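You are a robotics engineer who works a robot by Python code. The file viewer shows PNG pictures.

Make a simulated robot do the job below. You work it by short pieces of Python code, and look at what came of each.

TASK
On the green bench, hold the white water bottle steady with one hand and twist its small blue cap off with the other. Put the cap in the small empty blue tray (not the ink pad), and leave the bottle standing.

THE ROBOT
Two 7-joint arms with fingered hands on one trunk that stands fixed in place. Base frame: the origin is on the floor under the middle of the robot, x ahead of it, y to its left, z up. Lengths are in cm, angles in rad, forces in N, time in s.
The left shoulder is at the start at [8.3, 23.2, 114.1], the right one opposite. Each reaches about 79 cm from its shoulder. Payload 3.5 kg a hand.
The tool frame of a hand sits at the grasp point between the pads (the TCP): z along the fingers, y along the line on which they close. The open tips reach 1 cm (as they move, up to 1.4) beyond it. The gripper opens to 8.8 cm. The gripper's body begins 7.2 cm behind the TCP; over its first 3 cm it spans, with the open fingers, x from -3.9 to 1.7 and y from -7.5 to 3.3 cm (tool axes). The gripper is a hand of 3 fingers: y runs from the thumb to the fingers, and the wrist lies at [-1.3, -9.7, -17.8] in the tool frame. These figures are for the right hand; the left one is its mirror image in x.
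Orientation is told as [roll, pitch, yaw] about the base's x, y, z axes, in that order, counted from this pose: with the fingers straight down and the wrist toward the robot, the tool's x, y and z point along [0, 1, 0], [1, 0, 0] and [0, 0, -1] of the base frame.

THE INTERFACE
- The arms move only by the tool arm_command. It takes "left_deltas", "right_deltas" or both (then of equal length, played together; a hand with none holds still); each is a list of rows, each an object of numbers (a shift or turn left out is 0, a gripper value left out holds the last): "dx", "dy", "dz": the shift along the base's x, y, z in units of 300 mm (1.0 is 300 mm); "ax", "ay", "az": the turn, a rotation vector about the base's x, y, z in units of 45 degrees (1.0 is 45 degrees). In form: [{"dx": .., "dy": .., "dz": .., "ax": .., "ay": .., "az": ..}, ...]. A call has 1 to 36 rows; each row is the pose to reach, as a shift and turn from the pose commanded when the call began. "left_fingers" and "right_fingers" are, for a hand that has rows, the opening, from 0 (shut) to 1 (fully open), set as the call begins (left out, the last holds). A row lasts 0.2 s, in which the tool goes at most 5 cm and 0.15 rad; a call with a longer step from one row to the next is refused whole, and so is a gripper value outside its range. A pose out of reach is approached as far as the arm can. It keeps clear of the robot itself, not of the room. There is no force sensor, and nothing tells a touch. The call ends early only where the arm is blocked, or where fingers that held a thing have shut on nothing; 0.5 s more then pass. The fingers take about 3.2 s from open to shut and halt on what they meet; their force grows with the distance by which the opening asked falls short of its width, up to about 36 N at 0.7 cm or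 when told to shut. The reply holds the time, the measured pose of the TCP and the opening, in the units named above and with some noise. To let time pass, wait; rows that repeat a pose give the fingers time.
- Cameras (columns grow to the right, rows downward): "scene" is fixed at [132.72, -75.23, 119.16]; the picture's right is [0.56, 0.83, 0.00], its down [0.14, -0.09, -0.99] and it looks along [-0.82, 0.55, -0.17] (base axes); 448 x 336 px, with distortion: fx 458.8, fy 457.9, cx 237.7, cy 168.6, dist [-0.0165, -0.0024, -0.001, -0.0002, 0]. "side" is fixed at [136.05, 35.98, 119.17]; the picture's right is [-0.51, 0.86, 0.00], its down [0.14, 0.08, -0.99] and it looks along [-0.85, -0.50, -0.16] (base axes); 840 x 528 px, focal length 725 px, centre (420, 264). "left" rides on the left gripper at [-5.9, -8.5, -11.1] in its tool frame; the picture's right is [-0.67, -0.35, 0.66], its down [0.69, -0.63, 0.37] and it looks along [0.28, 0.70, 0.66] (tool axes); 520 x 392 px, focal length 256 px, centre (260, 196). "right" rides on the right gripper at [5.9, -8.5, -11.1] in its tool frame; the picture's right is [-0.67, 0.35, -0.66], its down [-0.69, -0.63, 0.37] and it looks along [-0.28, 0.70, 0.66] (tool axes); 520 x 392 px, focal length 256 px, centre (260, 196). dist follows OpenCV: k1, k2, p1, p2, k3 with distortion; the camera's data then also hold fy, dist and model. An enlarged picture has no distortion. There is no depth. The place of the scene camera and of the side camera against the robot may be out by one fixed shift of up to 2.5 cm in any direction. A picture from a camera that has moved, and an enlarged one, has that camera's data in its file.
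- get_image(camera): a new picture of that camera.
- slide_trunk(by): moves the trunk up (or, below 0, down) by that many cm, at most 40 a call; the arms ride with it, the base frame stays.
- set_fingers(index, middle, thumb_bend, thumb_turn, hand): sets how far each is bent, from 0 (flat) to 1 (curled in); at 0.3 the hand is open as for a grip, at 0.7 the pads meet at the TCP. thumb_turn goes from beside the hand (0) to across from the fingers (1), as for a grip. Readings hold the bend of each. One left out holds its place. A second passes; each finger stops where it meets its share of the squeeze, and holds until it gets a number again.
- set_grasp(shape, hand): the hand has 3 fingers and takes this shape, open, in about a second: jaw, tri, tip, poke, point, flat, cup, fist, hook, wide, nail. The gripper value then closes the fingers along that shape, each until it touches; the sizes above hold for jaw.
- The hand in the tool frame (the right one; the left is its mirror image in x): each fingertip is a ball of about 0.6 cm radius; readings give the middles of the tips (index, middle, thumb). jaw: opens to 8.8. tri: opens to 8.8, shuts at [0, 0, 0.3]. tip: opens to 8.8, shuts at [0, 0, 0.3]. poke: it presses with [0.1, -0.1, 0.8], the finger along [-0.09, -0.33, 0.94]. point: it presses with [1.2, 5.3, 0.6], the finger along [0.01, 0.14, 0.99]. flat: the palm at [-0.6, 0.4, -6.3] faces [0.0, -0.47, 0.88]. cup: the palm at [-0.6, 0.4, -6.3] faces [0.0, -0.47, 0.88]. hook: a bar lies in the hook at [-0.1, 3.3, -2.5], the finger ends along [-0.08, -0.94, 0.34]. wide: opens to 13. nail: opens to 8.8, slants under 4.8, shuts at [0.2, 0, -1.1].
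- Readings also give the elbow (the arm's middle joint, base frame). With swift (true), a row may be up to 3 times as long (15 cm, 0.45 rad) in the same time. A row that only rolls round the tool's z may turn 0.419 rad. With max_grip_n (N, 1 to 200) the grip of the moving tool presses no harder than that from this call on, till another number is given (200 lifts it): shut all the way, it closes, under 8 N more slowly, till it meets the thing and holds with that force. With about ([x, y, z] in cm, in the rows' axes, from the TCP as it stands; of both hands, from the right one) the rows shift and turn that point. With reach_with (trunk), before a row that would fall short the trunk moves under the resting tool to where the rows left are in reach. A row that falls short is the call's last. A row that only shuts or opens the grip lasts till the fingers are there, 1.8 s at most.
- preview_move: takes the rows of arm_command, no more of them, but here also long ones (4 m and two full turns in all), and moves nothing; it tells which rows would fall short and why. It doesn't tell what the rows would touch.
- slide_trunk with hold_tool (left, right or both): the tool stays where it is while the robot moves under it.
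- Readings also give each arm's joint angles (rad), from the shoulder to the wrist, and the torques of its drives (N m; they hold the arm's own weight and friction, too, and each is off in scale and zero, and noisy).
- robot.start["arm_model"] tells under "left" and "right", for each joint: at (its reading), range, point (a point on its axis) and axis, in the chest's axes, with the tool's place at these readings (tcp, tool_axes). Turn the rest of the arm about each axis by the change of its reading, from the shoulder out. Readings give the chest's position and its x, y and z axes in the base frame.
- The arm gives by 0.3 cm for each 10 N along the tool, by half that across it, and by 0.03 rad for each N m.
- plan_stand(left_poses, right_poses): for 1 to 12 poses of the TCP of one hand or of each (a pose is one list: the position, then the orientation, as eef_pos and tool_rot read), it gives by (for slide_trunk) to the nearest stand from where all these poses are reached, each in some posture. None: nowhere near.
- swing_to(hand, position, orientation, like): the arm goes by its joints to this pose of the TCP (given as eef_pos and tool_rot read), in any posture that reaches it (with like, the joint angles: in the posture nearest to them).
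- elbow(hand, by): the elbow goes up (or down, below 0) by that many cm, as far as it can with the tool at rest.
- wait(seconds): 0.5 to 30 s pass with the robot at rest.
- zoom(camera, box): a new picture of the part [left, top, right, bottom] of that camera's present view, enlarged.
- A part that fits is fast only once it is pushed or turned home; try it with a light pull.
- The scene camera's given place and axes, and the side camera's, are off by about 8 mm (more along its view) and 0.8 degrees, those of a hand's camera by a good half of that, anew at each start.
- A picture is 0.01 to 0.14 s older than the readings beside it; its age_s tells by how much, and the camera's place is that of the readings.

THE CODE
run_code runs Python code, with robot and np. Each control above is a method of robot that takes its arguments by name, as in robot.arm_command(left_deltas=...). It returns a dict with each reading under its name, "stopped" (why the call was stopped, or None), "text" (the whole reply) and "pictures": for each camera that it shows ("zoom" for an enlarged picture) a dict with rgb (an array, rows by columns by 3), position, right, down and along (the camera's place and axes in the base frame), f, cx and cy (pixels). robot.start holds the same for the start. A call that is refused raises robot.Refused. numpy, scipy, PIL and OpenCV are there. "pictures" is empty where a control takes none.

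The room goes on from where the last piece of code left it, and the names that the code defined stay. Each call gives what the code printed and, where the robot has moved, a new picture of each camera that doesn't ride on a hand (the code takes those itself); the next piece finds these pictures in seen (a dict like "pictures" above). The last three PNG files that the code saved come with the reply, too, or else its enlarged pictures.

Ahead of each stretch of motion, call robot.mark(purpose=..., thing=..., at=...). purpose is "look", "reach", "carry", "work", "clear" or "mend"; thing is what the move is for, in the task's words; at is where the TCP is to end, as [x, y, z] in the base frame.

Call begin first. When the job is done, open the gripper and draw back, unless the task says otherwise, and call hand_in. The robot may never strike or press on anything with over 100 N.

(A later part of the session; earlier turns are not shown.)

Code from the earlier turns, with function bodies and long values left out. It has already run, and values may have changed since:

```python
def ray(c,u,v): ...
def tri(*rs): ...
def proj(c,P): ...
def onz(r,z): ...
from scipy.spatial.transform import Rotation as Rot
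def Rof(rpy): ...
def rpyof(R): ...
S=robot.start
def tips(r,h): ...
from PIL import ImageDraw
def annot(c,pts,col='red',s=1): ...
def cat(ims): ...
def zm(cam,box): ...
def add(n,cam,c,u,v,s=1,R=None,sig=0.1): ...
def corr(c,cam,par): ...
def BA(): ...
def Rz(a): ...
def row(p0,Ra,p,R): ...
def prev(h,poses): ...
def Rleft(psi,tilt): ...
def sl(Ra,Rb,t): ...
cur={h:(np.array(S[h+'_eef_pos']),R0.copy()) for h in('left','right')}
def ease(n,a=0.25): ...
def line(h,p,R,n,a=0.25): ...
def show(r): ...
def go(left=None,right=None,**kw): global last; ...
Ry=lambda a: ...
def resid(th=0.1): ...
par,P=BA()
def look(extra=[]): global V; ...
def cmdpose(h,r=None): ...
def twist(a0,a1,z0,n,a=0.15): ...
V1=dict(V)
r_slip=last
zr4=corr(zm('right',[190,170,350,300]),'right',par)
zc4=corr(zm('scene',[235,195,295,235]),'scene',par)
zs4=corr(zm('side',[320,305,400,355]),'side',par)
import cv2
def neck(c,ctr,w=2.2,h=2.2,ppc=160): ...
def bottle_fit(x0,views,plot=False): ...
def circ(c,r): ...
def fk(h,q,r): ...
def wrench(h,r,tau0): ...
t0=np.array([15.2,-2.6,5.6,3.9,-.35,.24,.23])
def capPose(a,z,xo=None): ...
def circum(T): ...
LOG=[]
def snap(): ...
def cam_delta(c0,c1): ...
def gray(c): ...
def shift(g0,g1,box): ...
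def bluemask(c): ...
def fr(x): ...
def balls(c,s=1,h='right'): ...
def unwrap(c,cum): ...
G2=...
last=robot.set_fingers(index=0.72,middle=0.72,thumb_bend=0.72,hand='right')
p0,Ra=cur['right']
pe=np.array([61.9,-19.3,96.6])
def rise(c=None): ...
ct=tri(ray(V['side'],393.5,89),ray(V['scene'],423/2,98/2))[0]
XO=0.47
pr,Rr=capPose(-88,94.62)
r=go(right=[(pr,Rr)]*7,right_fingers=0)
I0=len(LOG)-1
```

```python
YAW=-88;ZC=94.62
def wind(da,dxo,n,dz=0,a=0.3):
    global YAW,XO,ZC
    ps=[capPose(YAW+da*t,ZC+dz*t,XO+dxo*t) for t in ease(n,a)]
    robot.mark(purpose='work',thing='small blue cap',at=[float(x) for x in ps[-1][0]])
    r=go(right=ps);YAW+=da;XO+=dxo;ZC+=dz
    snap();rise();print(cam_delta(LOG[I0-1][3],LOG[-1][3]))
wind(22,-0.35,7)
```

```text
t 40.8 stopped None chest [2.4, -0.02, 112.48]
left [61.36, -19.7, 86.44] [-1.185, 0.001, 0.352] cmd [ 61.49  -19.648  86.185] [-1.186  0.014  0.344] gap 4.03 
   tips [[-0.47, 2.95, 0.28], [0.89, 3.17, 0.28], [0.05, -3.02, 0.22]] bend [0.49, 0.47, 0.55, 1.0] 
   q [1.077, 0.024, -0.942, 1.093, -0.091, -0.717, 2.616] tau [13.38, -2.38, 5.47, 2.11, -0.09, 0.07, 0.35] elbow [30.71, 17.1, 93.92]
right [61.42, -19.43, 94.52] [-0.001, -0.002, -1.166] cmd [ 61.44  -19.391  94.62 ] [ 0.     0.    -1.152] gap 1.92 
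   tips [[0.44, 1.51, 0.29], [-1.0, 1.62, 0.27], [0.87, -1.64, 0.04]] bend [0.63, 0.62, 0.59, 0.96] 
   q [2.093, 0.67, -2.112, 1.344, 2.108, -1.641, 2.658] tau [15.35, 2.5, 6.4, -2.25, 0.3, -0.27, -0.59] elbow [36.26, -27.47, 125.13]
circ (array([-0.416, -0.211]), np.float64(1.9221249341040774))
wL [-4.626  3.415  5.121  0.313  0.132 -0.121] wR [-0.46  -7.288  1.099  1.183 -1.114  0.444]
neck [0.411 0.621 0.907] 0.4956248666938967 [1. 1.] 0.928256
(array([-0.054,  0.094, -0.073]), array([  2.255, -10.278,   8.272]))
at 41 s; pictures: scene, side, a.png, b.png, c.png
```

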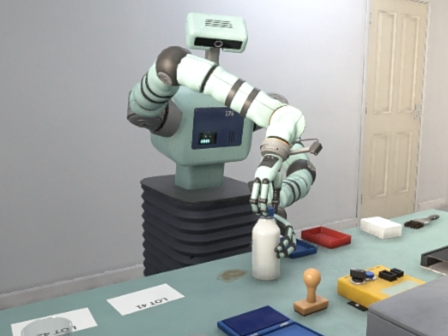

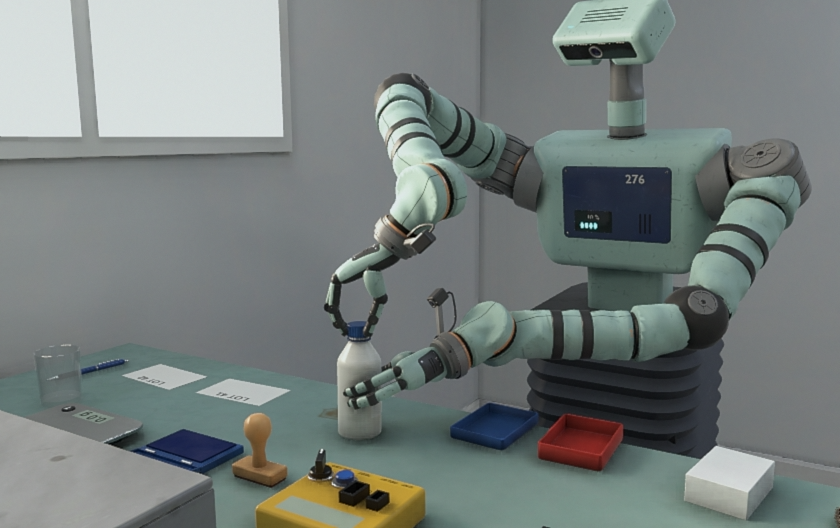

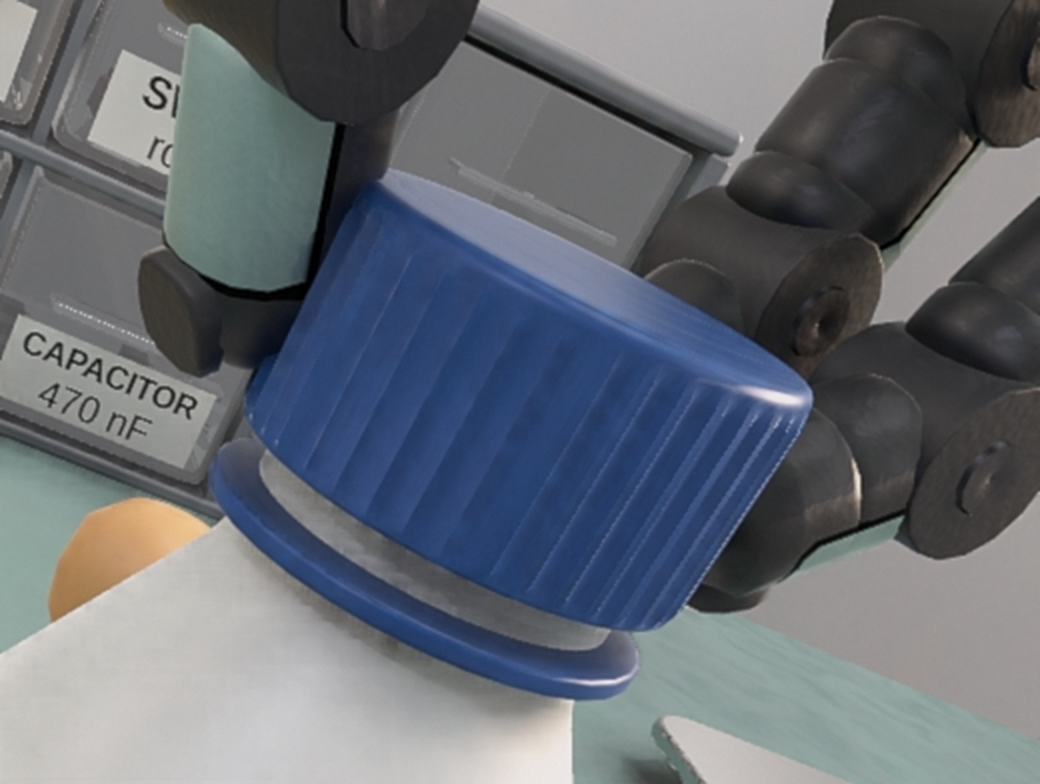

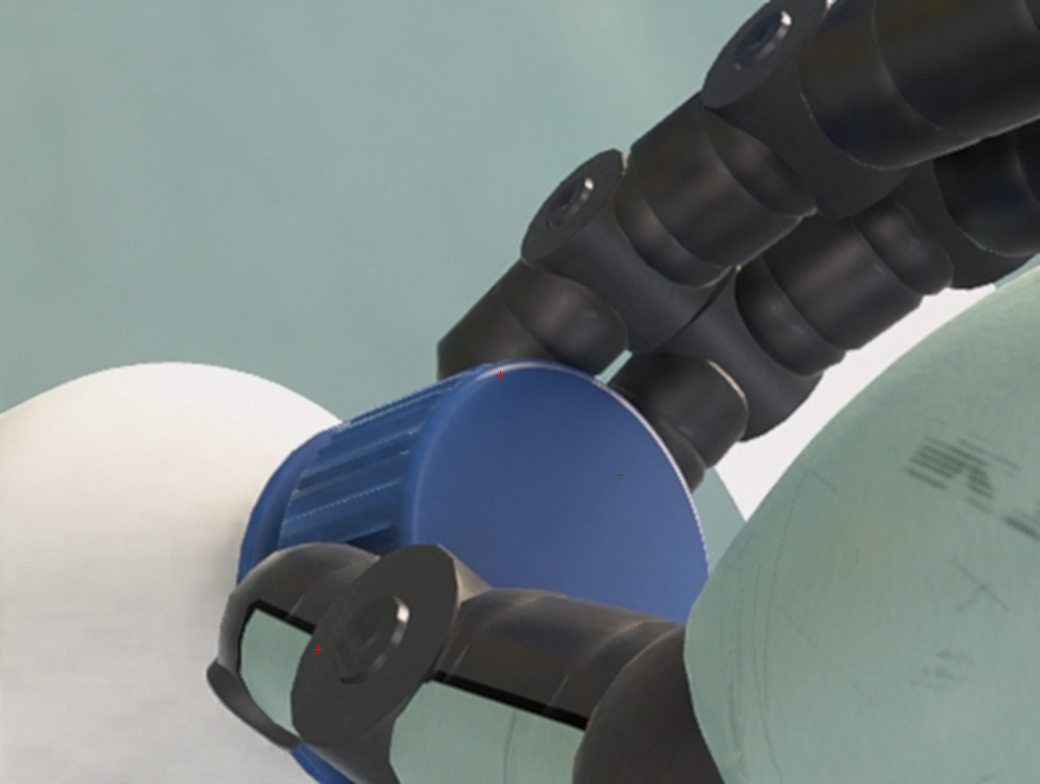

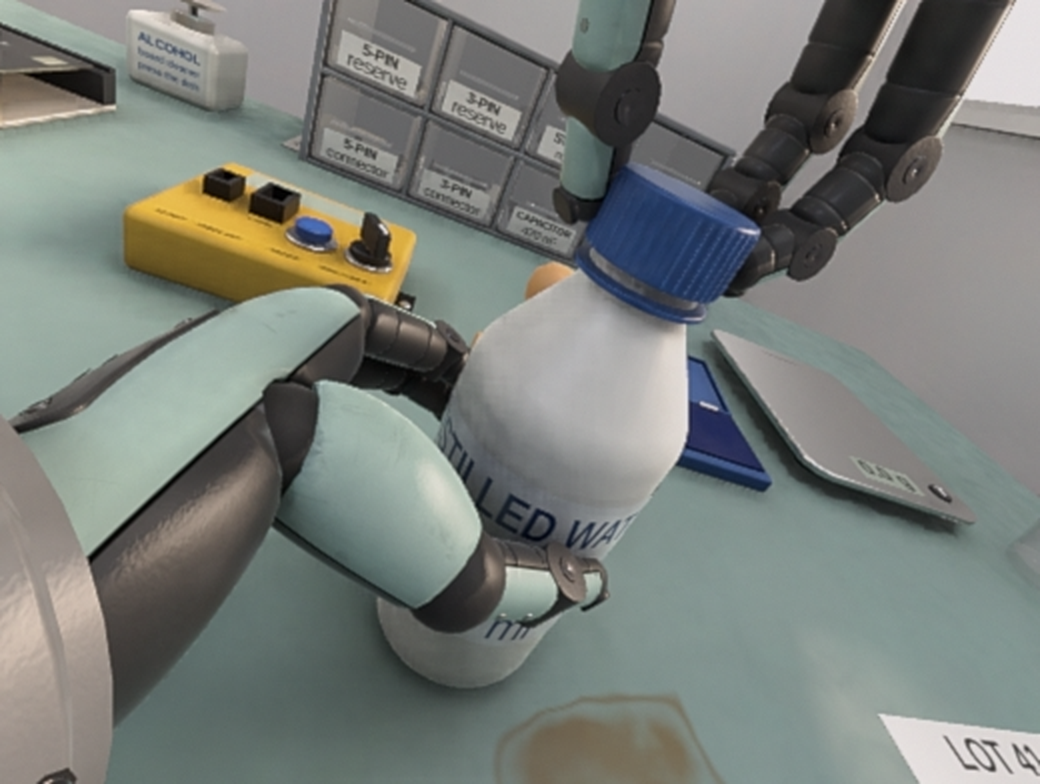

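```python
keep=last; last=r_slip
axis=np.array([60.769,-19.935,93.288])-tri(ray(V1['side'],405,478),ray(V1['scene'],425/2,590/2))[0];axis/=np.linalg.norm(axis);print(axis)
rg=np.array([60.769,-19.935,93.288])
for T in tips(last,'right'):
    d=T-rg;print(T,d@axis,np.linalg.norm(d-(d@axis)*axis))
balls(zs4).save('a.png');balls(zc4,2).save('b.png')
e1=np.cross(axis,[1,0,0]);e1/=np.linalg.norm(e1);e2=np.cross(axis,e1)
im=balls(zr4,2);d=ImageDraw.Draw(im)
for h in (0,2.0):
    d.line([tuple(proj(zr4,rg+axis*h+1.6*(e1*np.cos(t)+e2*np.sin(t)))*2) for t in np.linspace(0,6.29,50)],fill='red')
im.save('c.png');last=keep
```

```text
[-0.048 -0.059  0.997]
[ 61.62  -18.171  95.097] 1.6576744104806371 2.088094839420603
[ 62.857 -19.995  94.66 ] 1.2716503934663181 2.151095454442811
[ 62.901 -19.238  95.529] 2.0906453296641216 2.383982176441768
at 41 s; pictures: a.png, b.png, c.png
```

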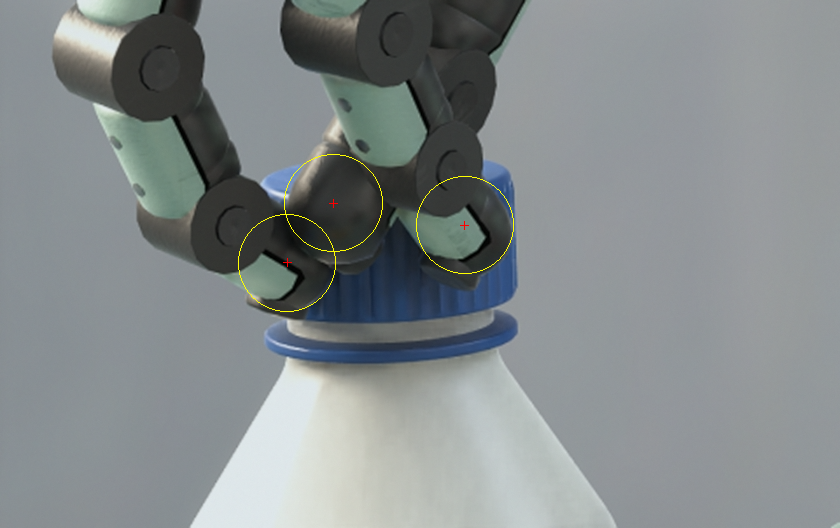

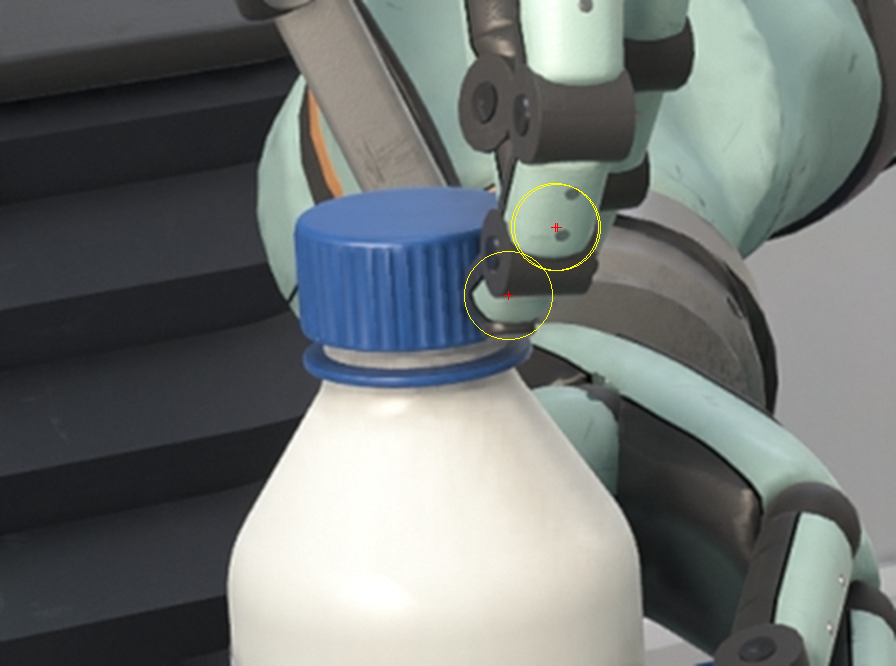

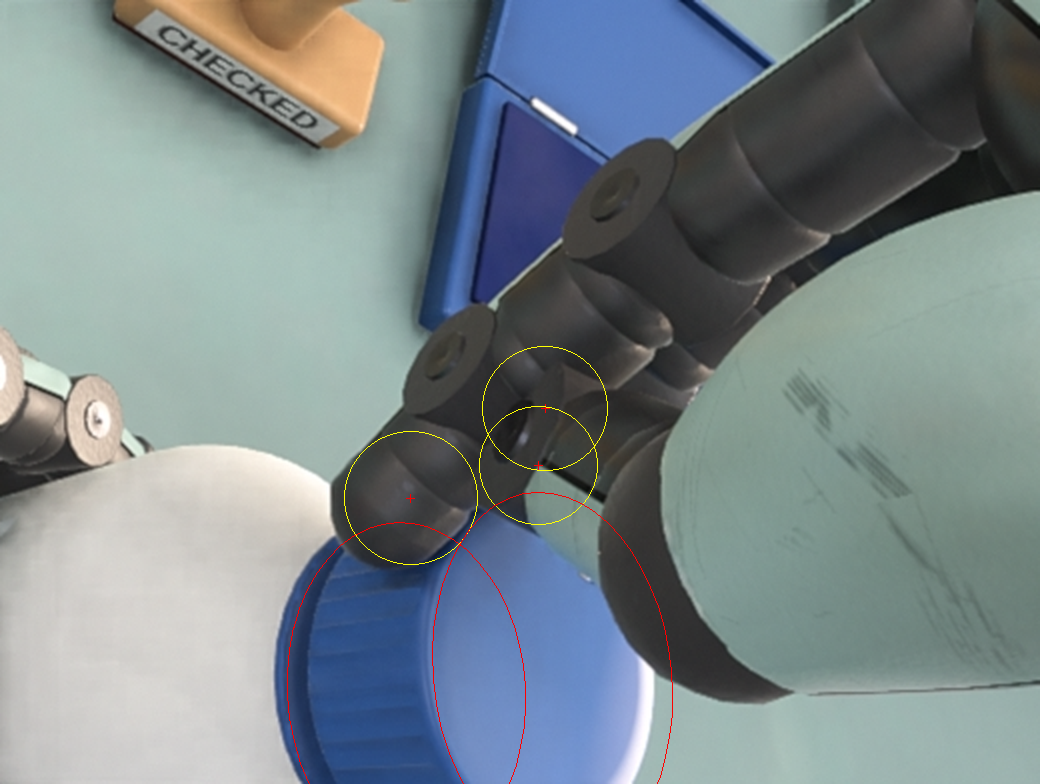

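```python
ps=[capPose(YAW+(-88-YAW)*t,ZC,XO+(0.3-XO)*t) for t in (.15,.4,.65,.85)]+[capPose(-88,z,x) for z,x in ((94.8,0.25),(95.3,0.2),(95.6,0.15))]
YAW,XO,ZC=-88,0.15,95.6
robot.mark(purpose='mend',thing='small blue cap',at=[float(x) for x in ps[-1][0]])
r=go(right=ps,right_fingers=0.47); tr0=np.array(r['right_joint torques'])
snap();rise();I0=len(LOG)
zs8=corr(zm('side',[325,300,389,345]),'side',par);zc8=corr(zm('scene',[247,194,287,224]),'scene',par)
balls(zs8).save('b.png');balls(zc8,2).save('c.png')
```

```text
t 42.5 stopped None chest [2.42, -0.02, 112.48]
left [61.46, -19.68, 86.37] [-1.185, 0.004, 0.345] cmd [ 61.49  -19.648  86.185] [-1.186  0.014  0.344] gap 4.02 
   tips [[-0.47, 2.95, 0.28], [0.89, 3.17, 0.28], [-0.08, -3.1, 0.22]] bend [0.48, 0.47, 0.55, 0.99] 
   q [1.084, 0.028, -0.946, 1.087, -0.079, -0.705, 2.609] tau [12.96, -3.08, 4.04, 2.56, 0.07, 0.19, 0.24] elbow [31.06, 17.27, 94.15]
right [61.49, -19.53, 95.53] [-0.006, 0.004, -1.54] cmd [ 61.48  -19.435  95.6  ] [ 0.     0.    -1.536] gap 4.22 
   tips [[0.47, 2.66, 0.24], [-0.97, 2.72, 0.33], [0.08, -2.67, 0.29]] bend [0.51, 0.51, 0.51, 1.0] 
   q [2.091, 0.545, -2.178, 1.094, 2.454, -1.859, 2.889] tau [16.54, 5.26, 4.78, -3.34, -0.44, -0.23, -0.11] elbow [36.94, -23.91, 123.88]
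circ (array([-0.36 ,  0.041]), np.float64(2.74701415014732))
wL [-0.971  2.984  5.671  0.218  0.126 -0.168] wR [0. 0. 0. 0. 0. 0.]
neck [0.395 0.617 0.891] 0.49519648692127716 [ 1. -8.] 0.9302006
at 43 s; pictures: scene, side, a.png, b.png, c.png
```

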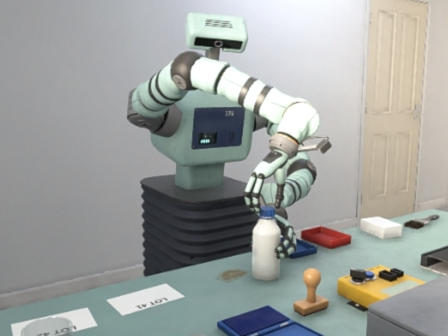

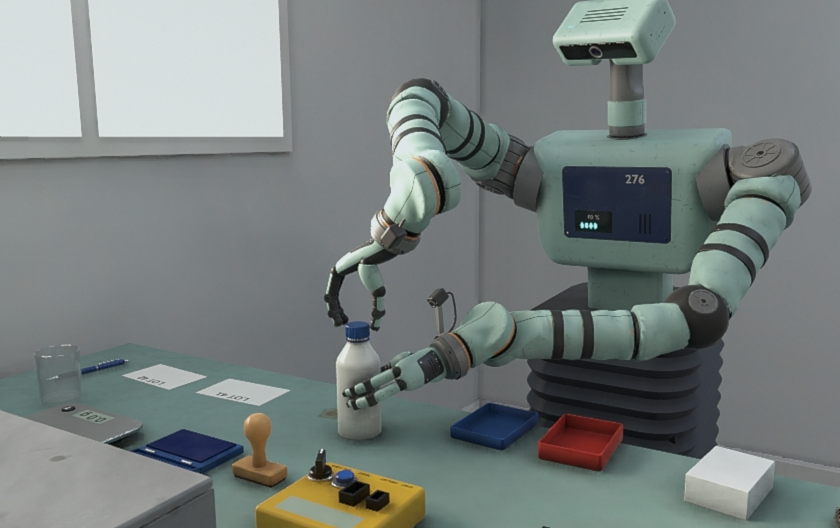

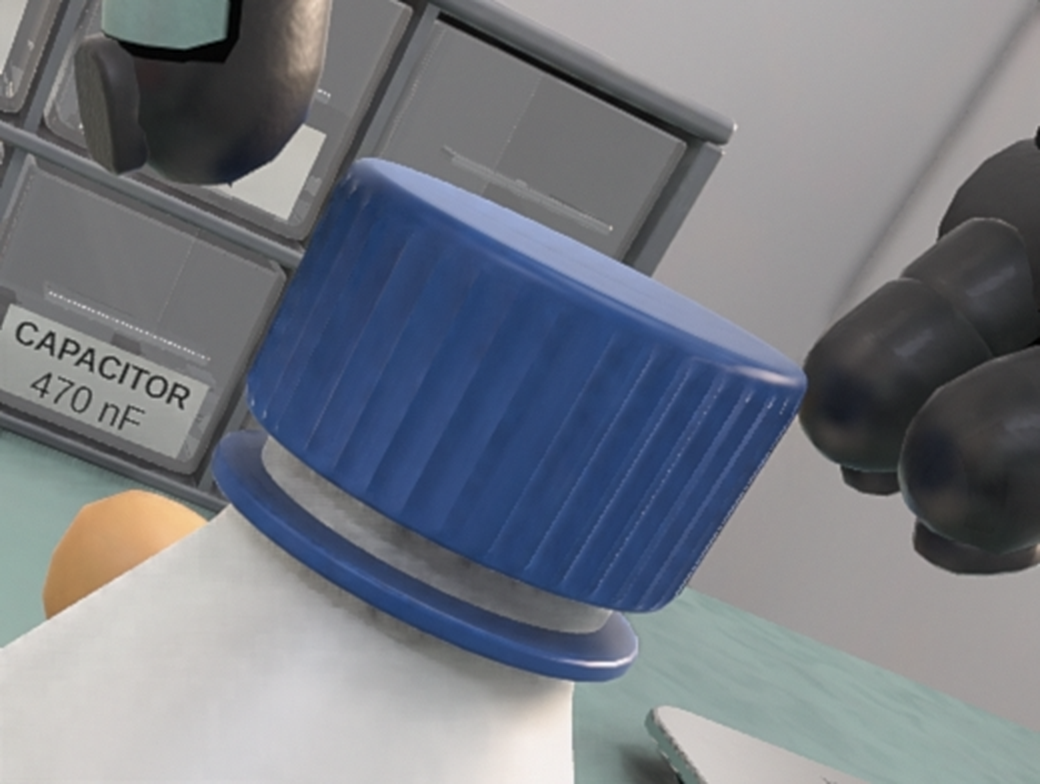

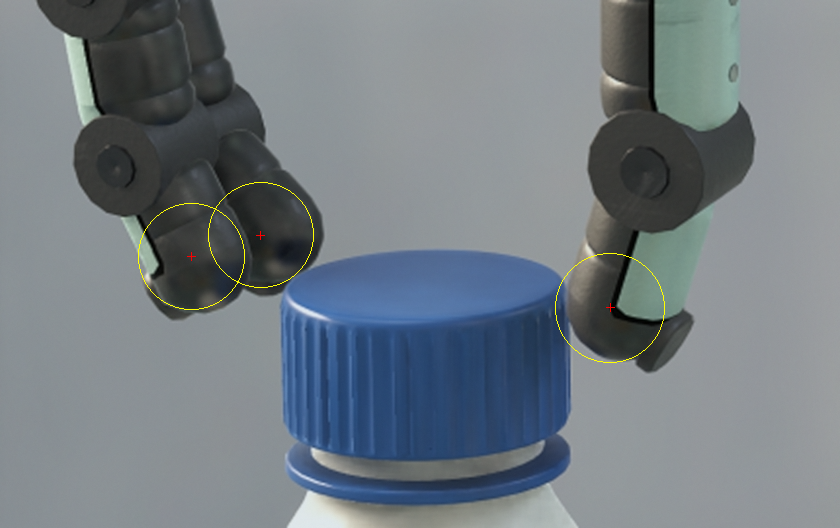

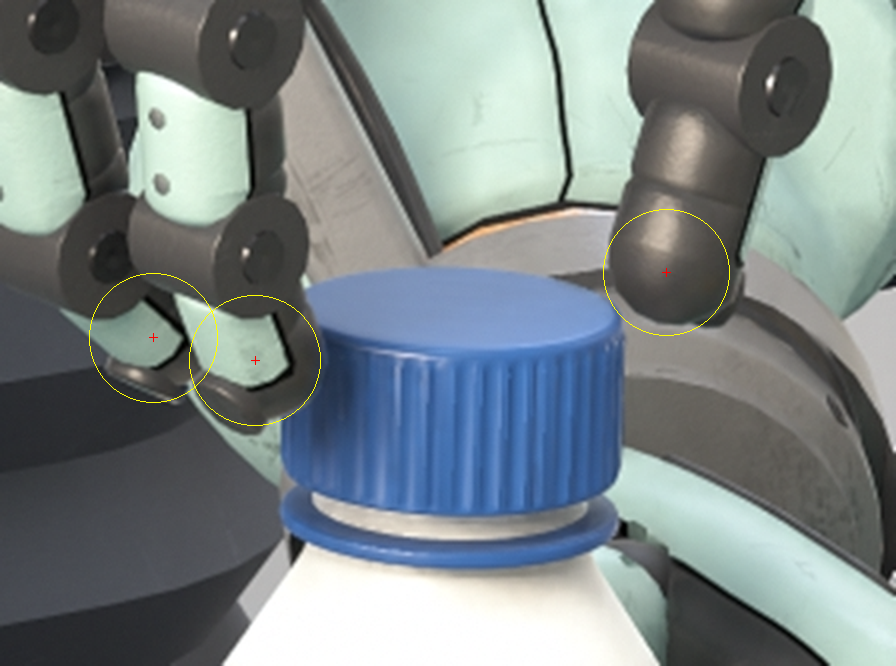

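```python
ct=tri(ray(zs8,424.5,287),ray(zc8,454/2,308/2));print('cap',ct)
print('ring',tri(ray(zs8,428,463),ray(zc8,450/2,519/2)))
for n,a,b in (('index',(195,262),(258,362)),('middle',(271,243),(157,339)),('thumb',(620,307),(668,266))):
    t=tri(ray(zs8,*a),ray(zc8,b[0]/2,b[1]/2));print(n,t,t[0]-ct[0])
print(tips(last,'right'))
```

```text
cap (array([ 61.45 , -19.384,  95.202]), [0.044801696530996464, 0.04480169653099795])
ring (array([ 61.438, -19.388,  93.159]), [0.03624477064415614, 0.03624477064414519])
index (array([ 62.04 , -22.133,  95.239]), [0.01411868665351982, 0.014118686653493502]) [ 0.59  -2.749  0.037]
middle (array([ 60.537, -22.182,  95.131]), [0.021154012756449545, 0.021154012756434047]) [-0.913 -2.799 -0.071]
thumb (array([ 61.416, -16.78 ,  95.271]), [0.012619147964330989, 0.012619147964318265]) [-0.034  2.604  0.068]
[[ 62.04  -22.173  95.277]
 [ 60.602 -22.277  95.195]
 [ 61.486 -16.858  95.25 ]]
at 43 s; pictures: none, as the robot has not moved
```

```python
CAP=np.array([61.43,-19.37]);XO=0.14;ZC=95.68
pr,Rr=capPose(YAW,ZC)
robot.mark(purpose='mend',thing='small blue cap',at=[float(x) for x in pr])
ps=[(pr,Rr)]*3+[capPose(YAW,z) for z in (95.6,95.45,95.3,95.15,95.05)];ZC=95.05
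r=go(right=ps,right_fingers=0)
snap();rise();print(cam_delta(LOG[I0-1][3],LOG[-1][3]))
def sideviews():
    global zs8,zc8
    zs8=corr(zm('side',[325,300,389,345]),'side',par);zc8=corr(zm('scene',[247,194,287,224]),'scene',par)
    cat([balls(zs8),balls(zc8,2)]).save('c.png')
sideviews();print(tips(last,'right'))
```

```text
t 44.6 stopped None chest [2.27, 0.0, 112.47]
left [61.39, -19.77, 86.39] [-1.185, 0.003, 0.345] cmd [ 61.49  -19.648  86.185] [-1.186  0.014  0.344] gap 4.02 
   tips [[-0.6, 2.97, 0.29], [0.89, 3.17, 0.28], [-0.1, -3.01, 0.21]] bend [0.48, 0.47, 0.55, 0.99] 
   q [1.084, 0.026, -0.948, 1.082, -0.082, -0.702, 2.611] tau [13.65, -2.46, 5.1, 2.28, -0.03, 0.04, 0.37] elbow [31.06, 17.27, 94.15]
right [61.7, -19.53, 95.77] [0.007, -0.008, -1.541] cmd [ 61.57  -19.365  95.05 ] [ 0.     0.    -1.536] gap 1.78 
   tips [[0.76, 1.31, 0.16], [-1.0, 1.62, 0.17], [-0.15, -1.24, 0.11]] bend [0.66, 0.61, 0.61, 1.0] 
   q [2.087, 0.534, -2.18, 1.077, 2.447, -1.864, 2.89] tau [8.31, 1.7, 3.78, 0.17, 1.91, 1.08, -0.51] elbow [36.72, -23.74, 123.89]
circ (array([-0.332,  0.262]), np.float64(1.5132322045776798))
wL [-3.773  3.477  4.772  0.224  0.03  -0.245] wR [ 0.078 -2.143 15.054 -0.204 -0.964  0.419]
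neck [0.395 0.611 0.886] 0.49080793225355235 [ 1. -3.] 0.90669817
(array([-0.118,  0.022, -0.052]), array([-0.188, -4.005, -0.6  ]))
[[ 62.5   -20.818  95.626]
 [ 60.75  -21.18   95.606]
 [ 61.514 -18.296  95.649]]
at 45 s; pictures: scene, side, a.png, b.png, c.png
```

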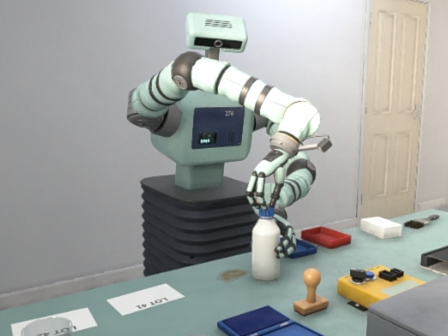

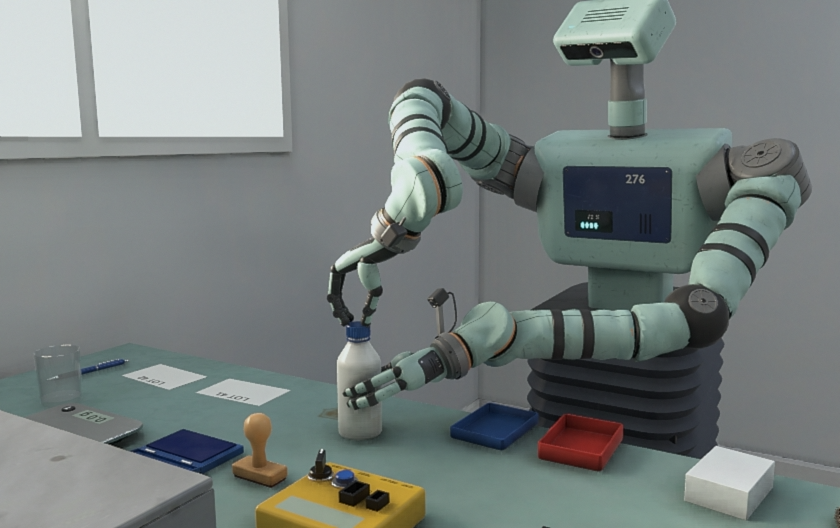

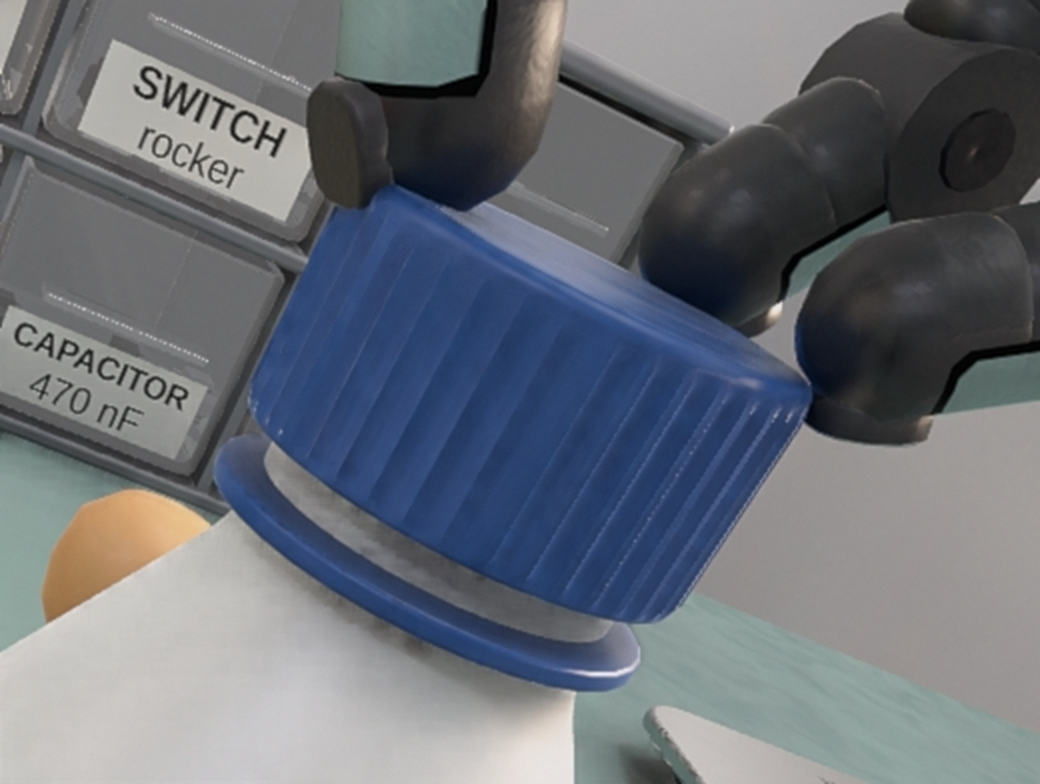

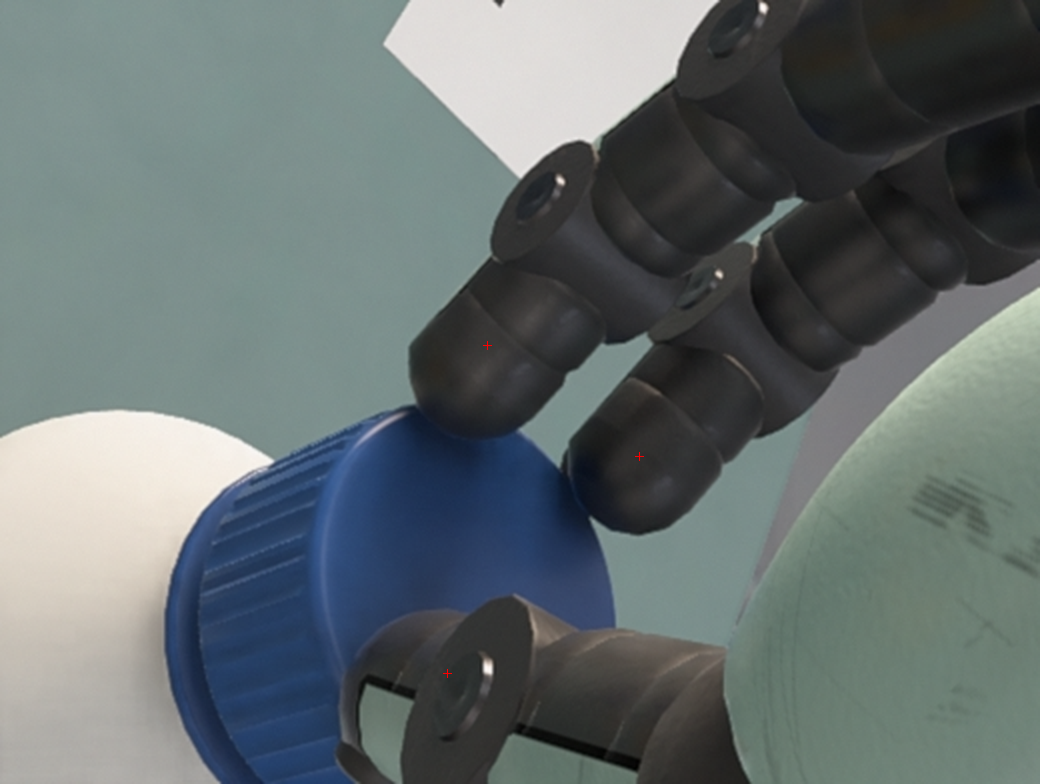

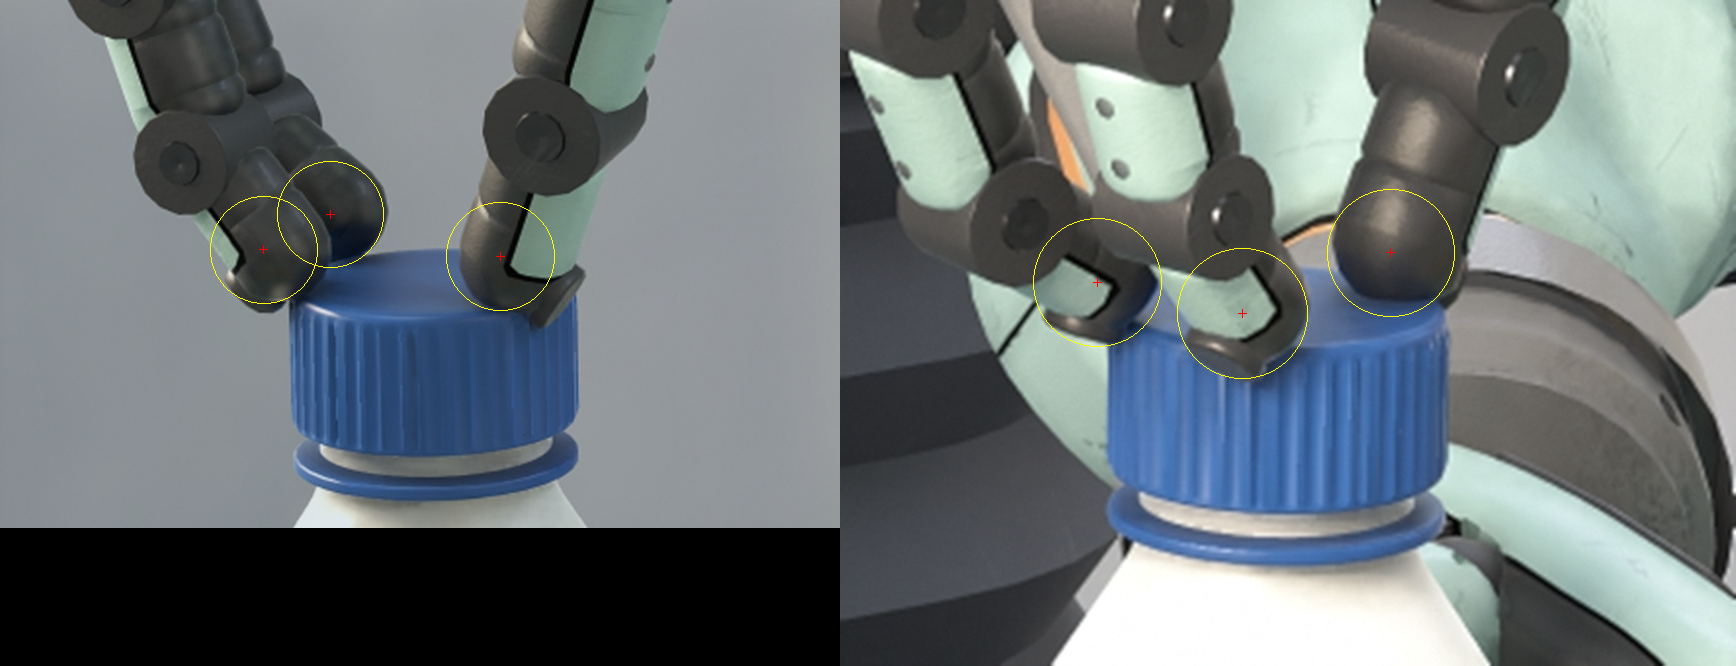

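```python
hs_=corr(zm('side',[310,220,430,340]),'side',par);hc_=corr(zm('scene',[225,135,320,220]),'scene',par)
annot(hs_,[],s=2).save('a.png');annot(hc_,[],s=3).save('b.png');r_h=last
def Rc(yaw,tilt,roll=0):
    # bottle axis (down) in tool = (0,sin tilt,cos tilt)
    return Ry(yaw)@Rot.from_euler('y',roll,degrees=True).as_matrix()@Rot.from_euler('x',tilt,degrees=True).as_matrix()
R=Rc(-88,22);print(R.T@[0,0,-1])
SEAT=np.array([0.8,-0.7,-5.9]);TOP=95.17
def crook(yaw,d,tilt=22,roll=0,seat=None):
    R=Rc(yaw,tilt,roll);return (np.r_[CAP,TOP+d]-R@(SEAT if seat is None else seat),R)
cur['right']=(cmdpose('right'),cur['right'][1]);print(cur['right'][0])
print(crook(-88,9),crook(-88,0))
print(prev('right',[crook(-88,9),crook(-88,0),crook(-88,-2)]+[crook(a,-2) for a in (-75,-60,-45,-30)])['text'])
```

```text
[0.    0.375 0.927]
[ 61.51  -19.359  94.98 ]
(array([ 60.576, -17.838,  98.437]), array([[ 0.999,  0.032, -0.013],
       [ 0.035, -0.927,  0.374],
       [ 0.   , -0.375, -0.927]])) (array([ 60.576, -17.838,  89.437]), array([[ 0.999,  0.032, -0.013],
       [ 0.035, -0.927,  0.374],
       [ 0.   , -0.375, -0.927]]))
every row is in reach
right fingertips at the last pose, as now bent (base frame): [[61.0, -19.2, 86.8], [60.5, -20.9, 86.6], [58.5, -18.8, 87.9]]
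at 45 s; pictures: scene, side, a.png, b.png
```

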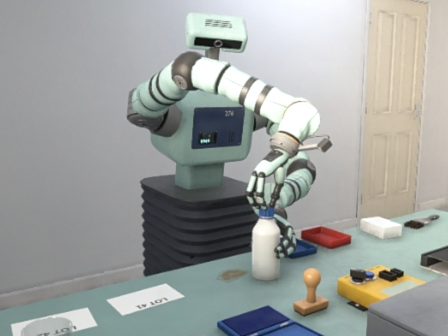

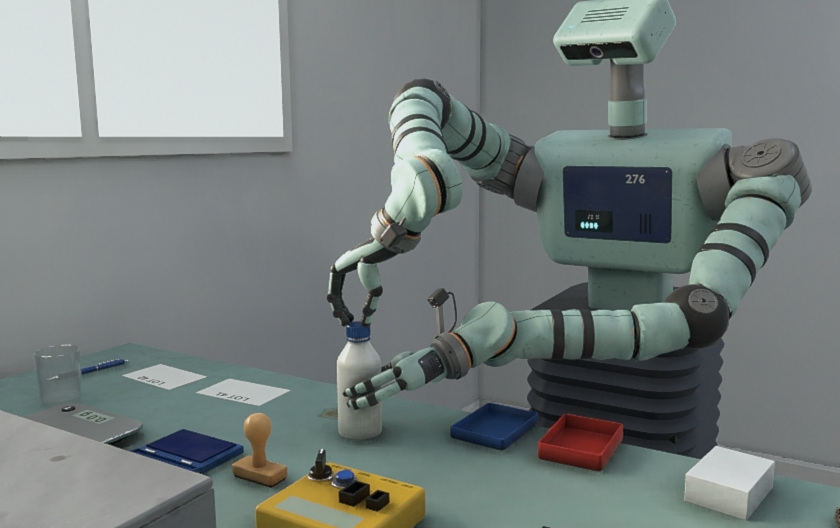

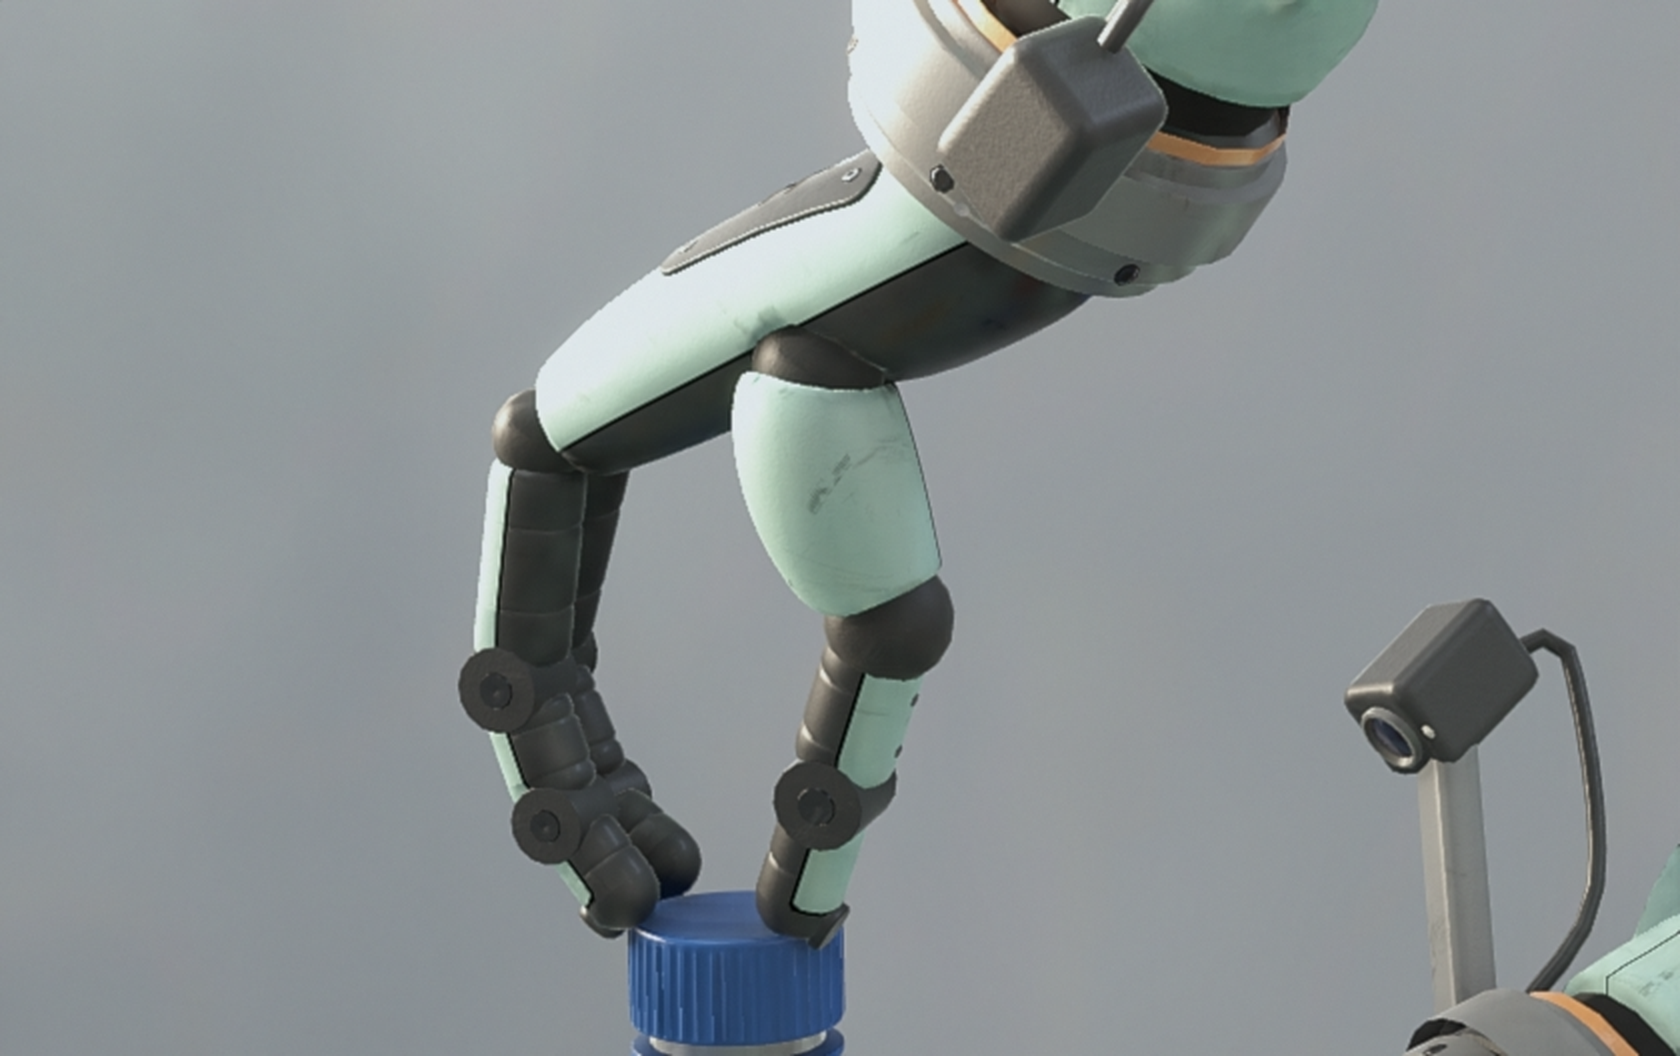

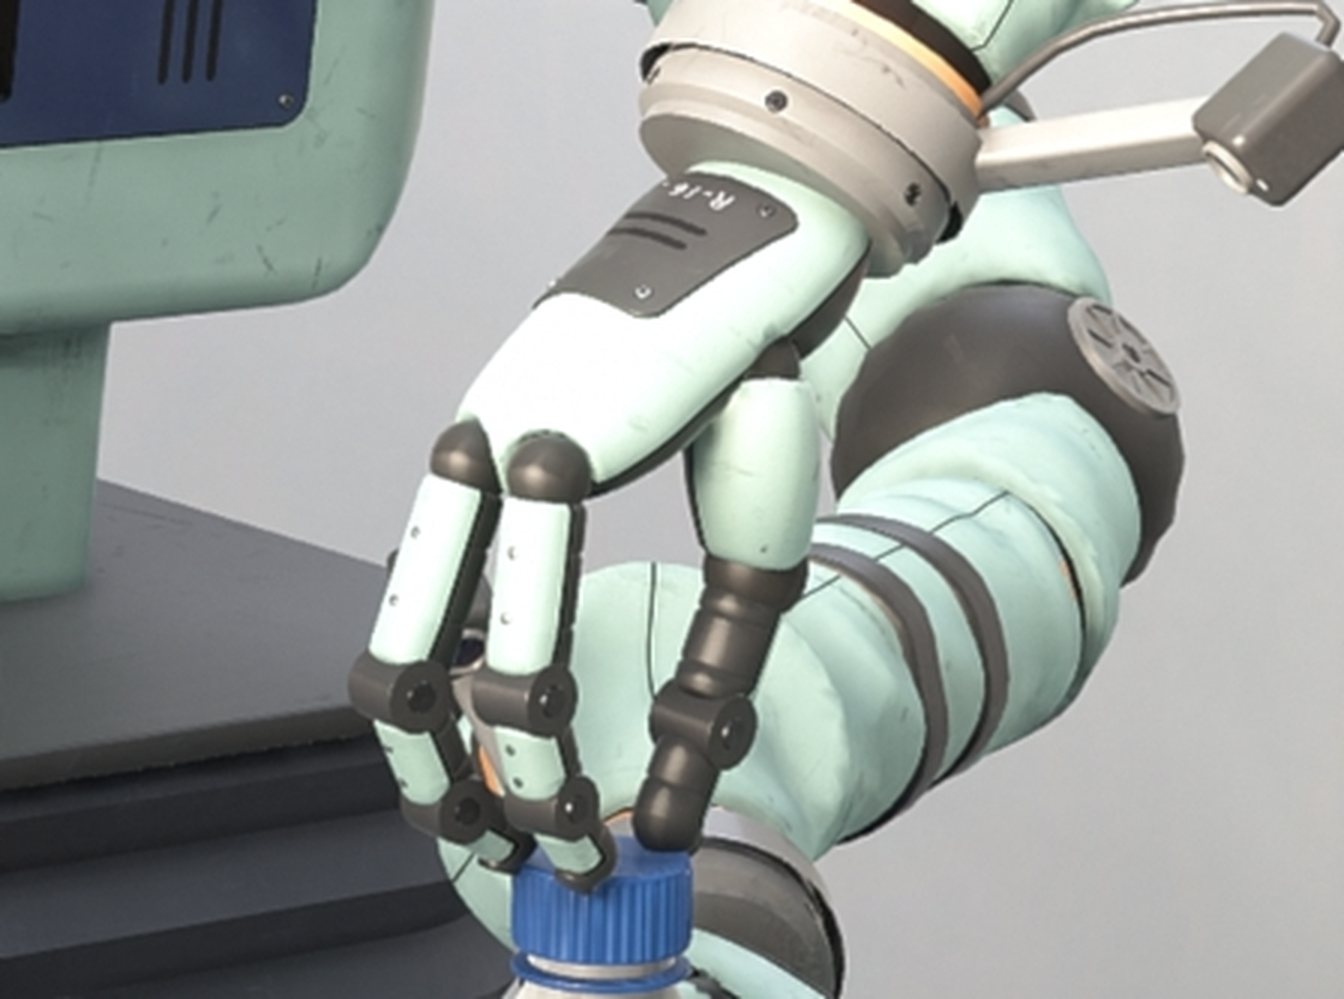

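```python
def totool(X,r=None,h='right'):
    r=r or last;return Rof(r[h+'_tool_rot']).T@(np.array(X)-r[h+'_eef_pos'])
for n,a,b in (('CMC',(820,365),(755,375)),('tMCP',(888,625),(755,575)),('tIP',(838,797),(702,720)),('ttip',(794,893),(668,815)),('iMCP',(538,430),(549,468)),('iPIP',(519,685),(524,693)),('itip',(622,893),(585,858))):
    t=tri(ray(hs_,a[0]/2,a[1]/2),ray(hc_,b[0]/3,b[1]/3));print(n,totool(t[0]),round(t[1][0],2))
```

```text
CMC [ 0.751 -2.444 -8.067] 0.03
tMCP [ 0.057 -3.155 -4.254] 0.02
tIP [-0.148 -2.166 -1.613] 0.09
ttip [-0.136 -1.389 -0.024] 0.05
iMCP [ 0.964  2.344 -6.806] 0.06
iPIP [ 0.908  2.778 -2.917] 0.07
itip [0.637 1.162 0.191] 0.01
at 45 s; pictures: none, as the robot has not moved
```

```python
SEAT=np.array([0.42,-0.78,-5.7])
p0,Ra=cur['right'];pe,Re=crook(-88,9)
pm=p0+[0,0,1.8]
ps=[(p0+[0,0,0.9],Ra),(pm,Ra)]+[(pm+(pe-pm)*t,sl(Ra,Re,t)) for t in (.25,.55,.85,1)]
robot.mark(purpose='mend',thing='small blue cap',at=[float(x) for x in crook(-88,0)[0]])
r=go(right=ps,right_fingers=0.7)
if not r['stopped']:
    last=robot.set_fingers(index=0.13,middle=0.13,hand='right');show(last)
for T in tips(last,'right'): print(T,np.linalg.norm(T[:2]-CAP))
def handviews():
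    global hs_,hc_
    c=np.array(last['right_eef_pos'])+Rof(last['right_tool_rot'])@[0,0,-4.5]
    u,v=proj(corr(S['pictures']['side'],'side',par),c);hs_=corr(zm('side',[int(u-75),int(v-50),int(u+75),int(v+50)]),'side',par)
    u,v=proj(corr(S['pictures']['scene'],'scene',par),c);hc_=corr(zm('scene',[int(u-44),int(v-33),int(u+44),int(v+33)]),'scene',par)
    sp=np.array(last['right_eef_pos'])+Rof(last['right_tool_rot'])@SEAT
    annot(hs_,circ(sp,1.6)).save('a.png');annot(hc_,circ(sp,1.6),s=2).save('b.png')
    annot(corr(robot.get_image(camera='left')['pictures']['left'],'left',par),circ(sp,1.6),s=2).save('c.png')
handviews()
```

```text
t 46.3 stopped None chest [2.3, -0.04, 112.56]
left [61.52, -19.67, 86.35] [-1.188, 0.009, 0.344] cmd [ 61.49  -19.648  86.185] [-1.186  0.014  0.344] gap 4.03 
   tips [[-0.6, 2.97, 0.29], [0.77, 3.25, 0.36], [-0.07, -3.14, 0.19]] bend [0.48, 0.47, 0.55, 0.99] 
   q [1.082, 0.028, -0.944, 1.086, -0.077, -0.702, 2.611] tau [13.34, -2.74, 4.58, 2.52, -0.01, 0.05, 0.23] elbow [31.06, 17.27, 94.15]
right [60.95, -17.96, 98.8] [-0.002, 0.389, -1.537] cmd [ 60.961 -17.973  98.593] [ 0.     0.384 -1.536] gap 6.38 
   tips [[0.53, 3.72, 0.35], [-0.88, 3.71, 0.38], [0.02, -3.67, 0.24]] bend [0.42, 0.42, 0.41, 0.99] 
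   q [2.094, 0.77, -2.011, 1.192, 2.515, -1.709, 2.735] tau [16.88, 4.42, 6.19, -3.41, -0.25, -0.02, -0.15] elbow [35.19, -30.24, 125.81]
t 47.3 stopped None chest [2.3, -0.05, 112.56]
left [61.51, -19.68, 86.35] [-1.188, 0.009, 0.344] cmd [ 61.49  -19.648  86.185] [-1.186  0.014  0.344] gap 4.03 
   tips [[-0.6, 2.97, 0.29], [0.77, 3.25, 0.36], [-0.07, -3.14, 0.19]] bend [0.48, 0.47, 0.55, 0.99] 
   q [1.082, 0.026, -0.944, 1.086, -0.077, -0.702, 2.611] tau [13.28, -2.31, 4.56, 2.52, -0.06, 0.09, 0.16] elbow [31.06, 17.27, 94.15]
right [60.94, -17.96, 98.8] [-0.002, 0.389, -1.537] cmd [ 60.961 -17.973  98.593] [ 0.     0.384 -1.536] gap 9.26 
   tips [[0.72, 6.9, -0.77], [-0.89, 7.38, -0.39], [-0.04, -3.78, 0.3]] bend [0.12, 0.13, 0.36, 1.0] 
   q [2.094, 0.77, -2.011, 1.19, 2.517, -1.709, 2.735] tau [16.13, 3.86, 6.31, -3.39, -0.35, -0.09, -0.1] elbow [35.19, -30.24, 125.81]
[ 61.887 -24.608  96.894] 5.257659198090081
[ 60.287 -24.963  96.364] 5.708864125793684
[ 60.777 -14.352  99.956] 5.0601651588793235
at 47 s; pictures: scene, side, a.png, b.png, c.png
```

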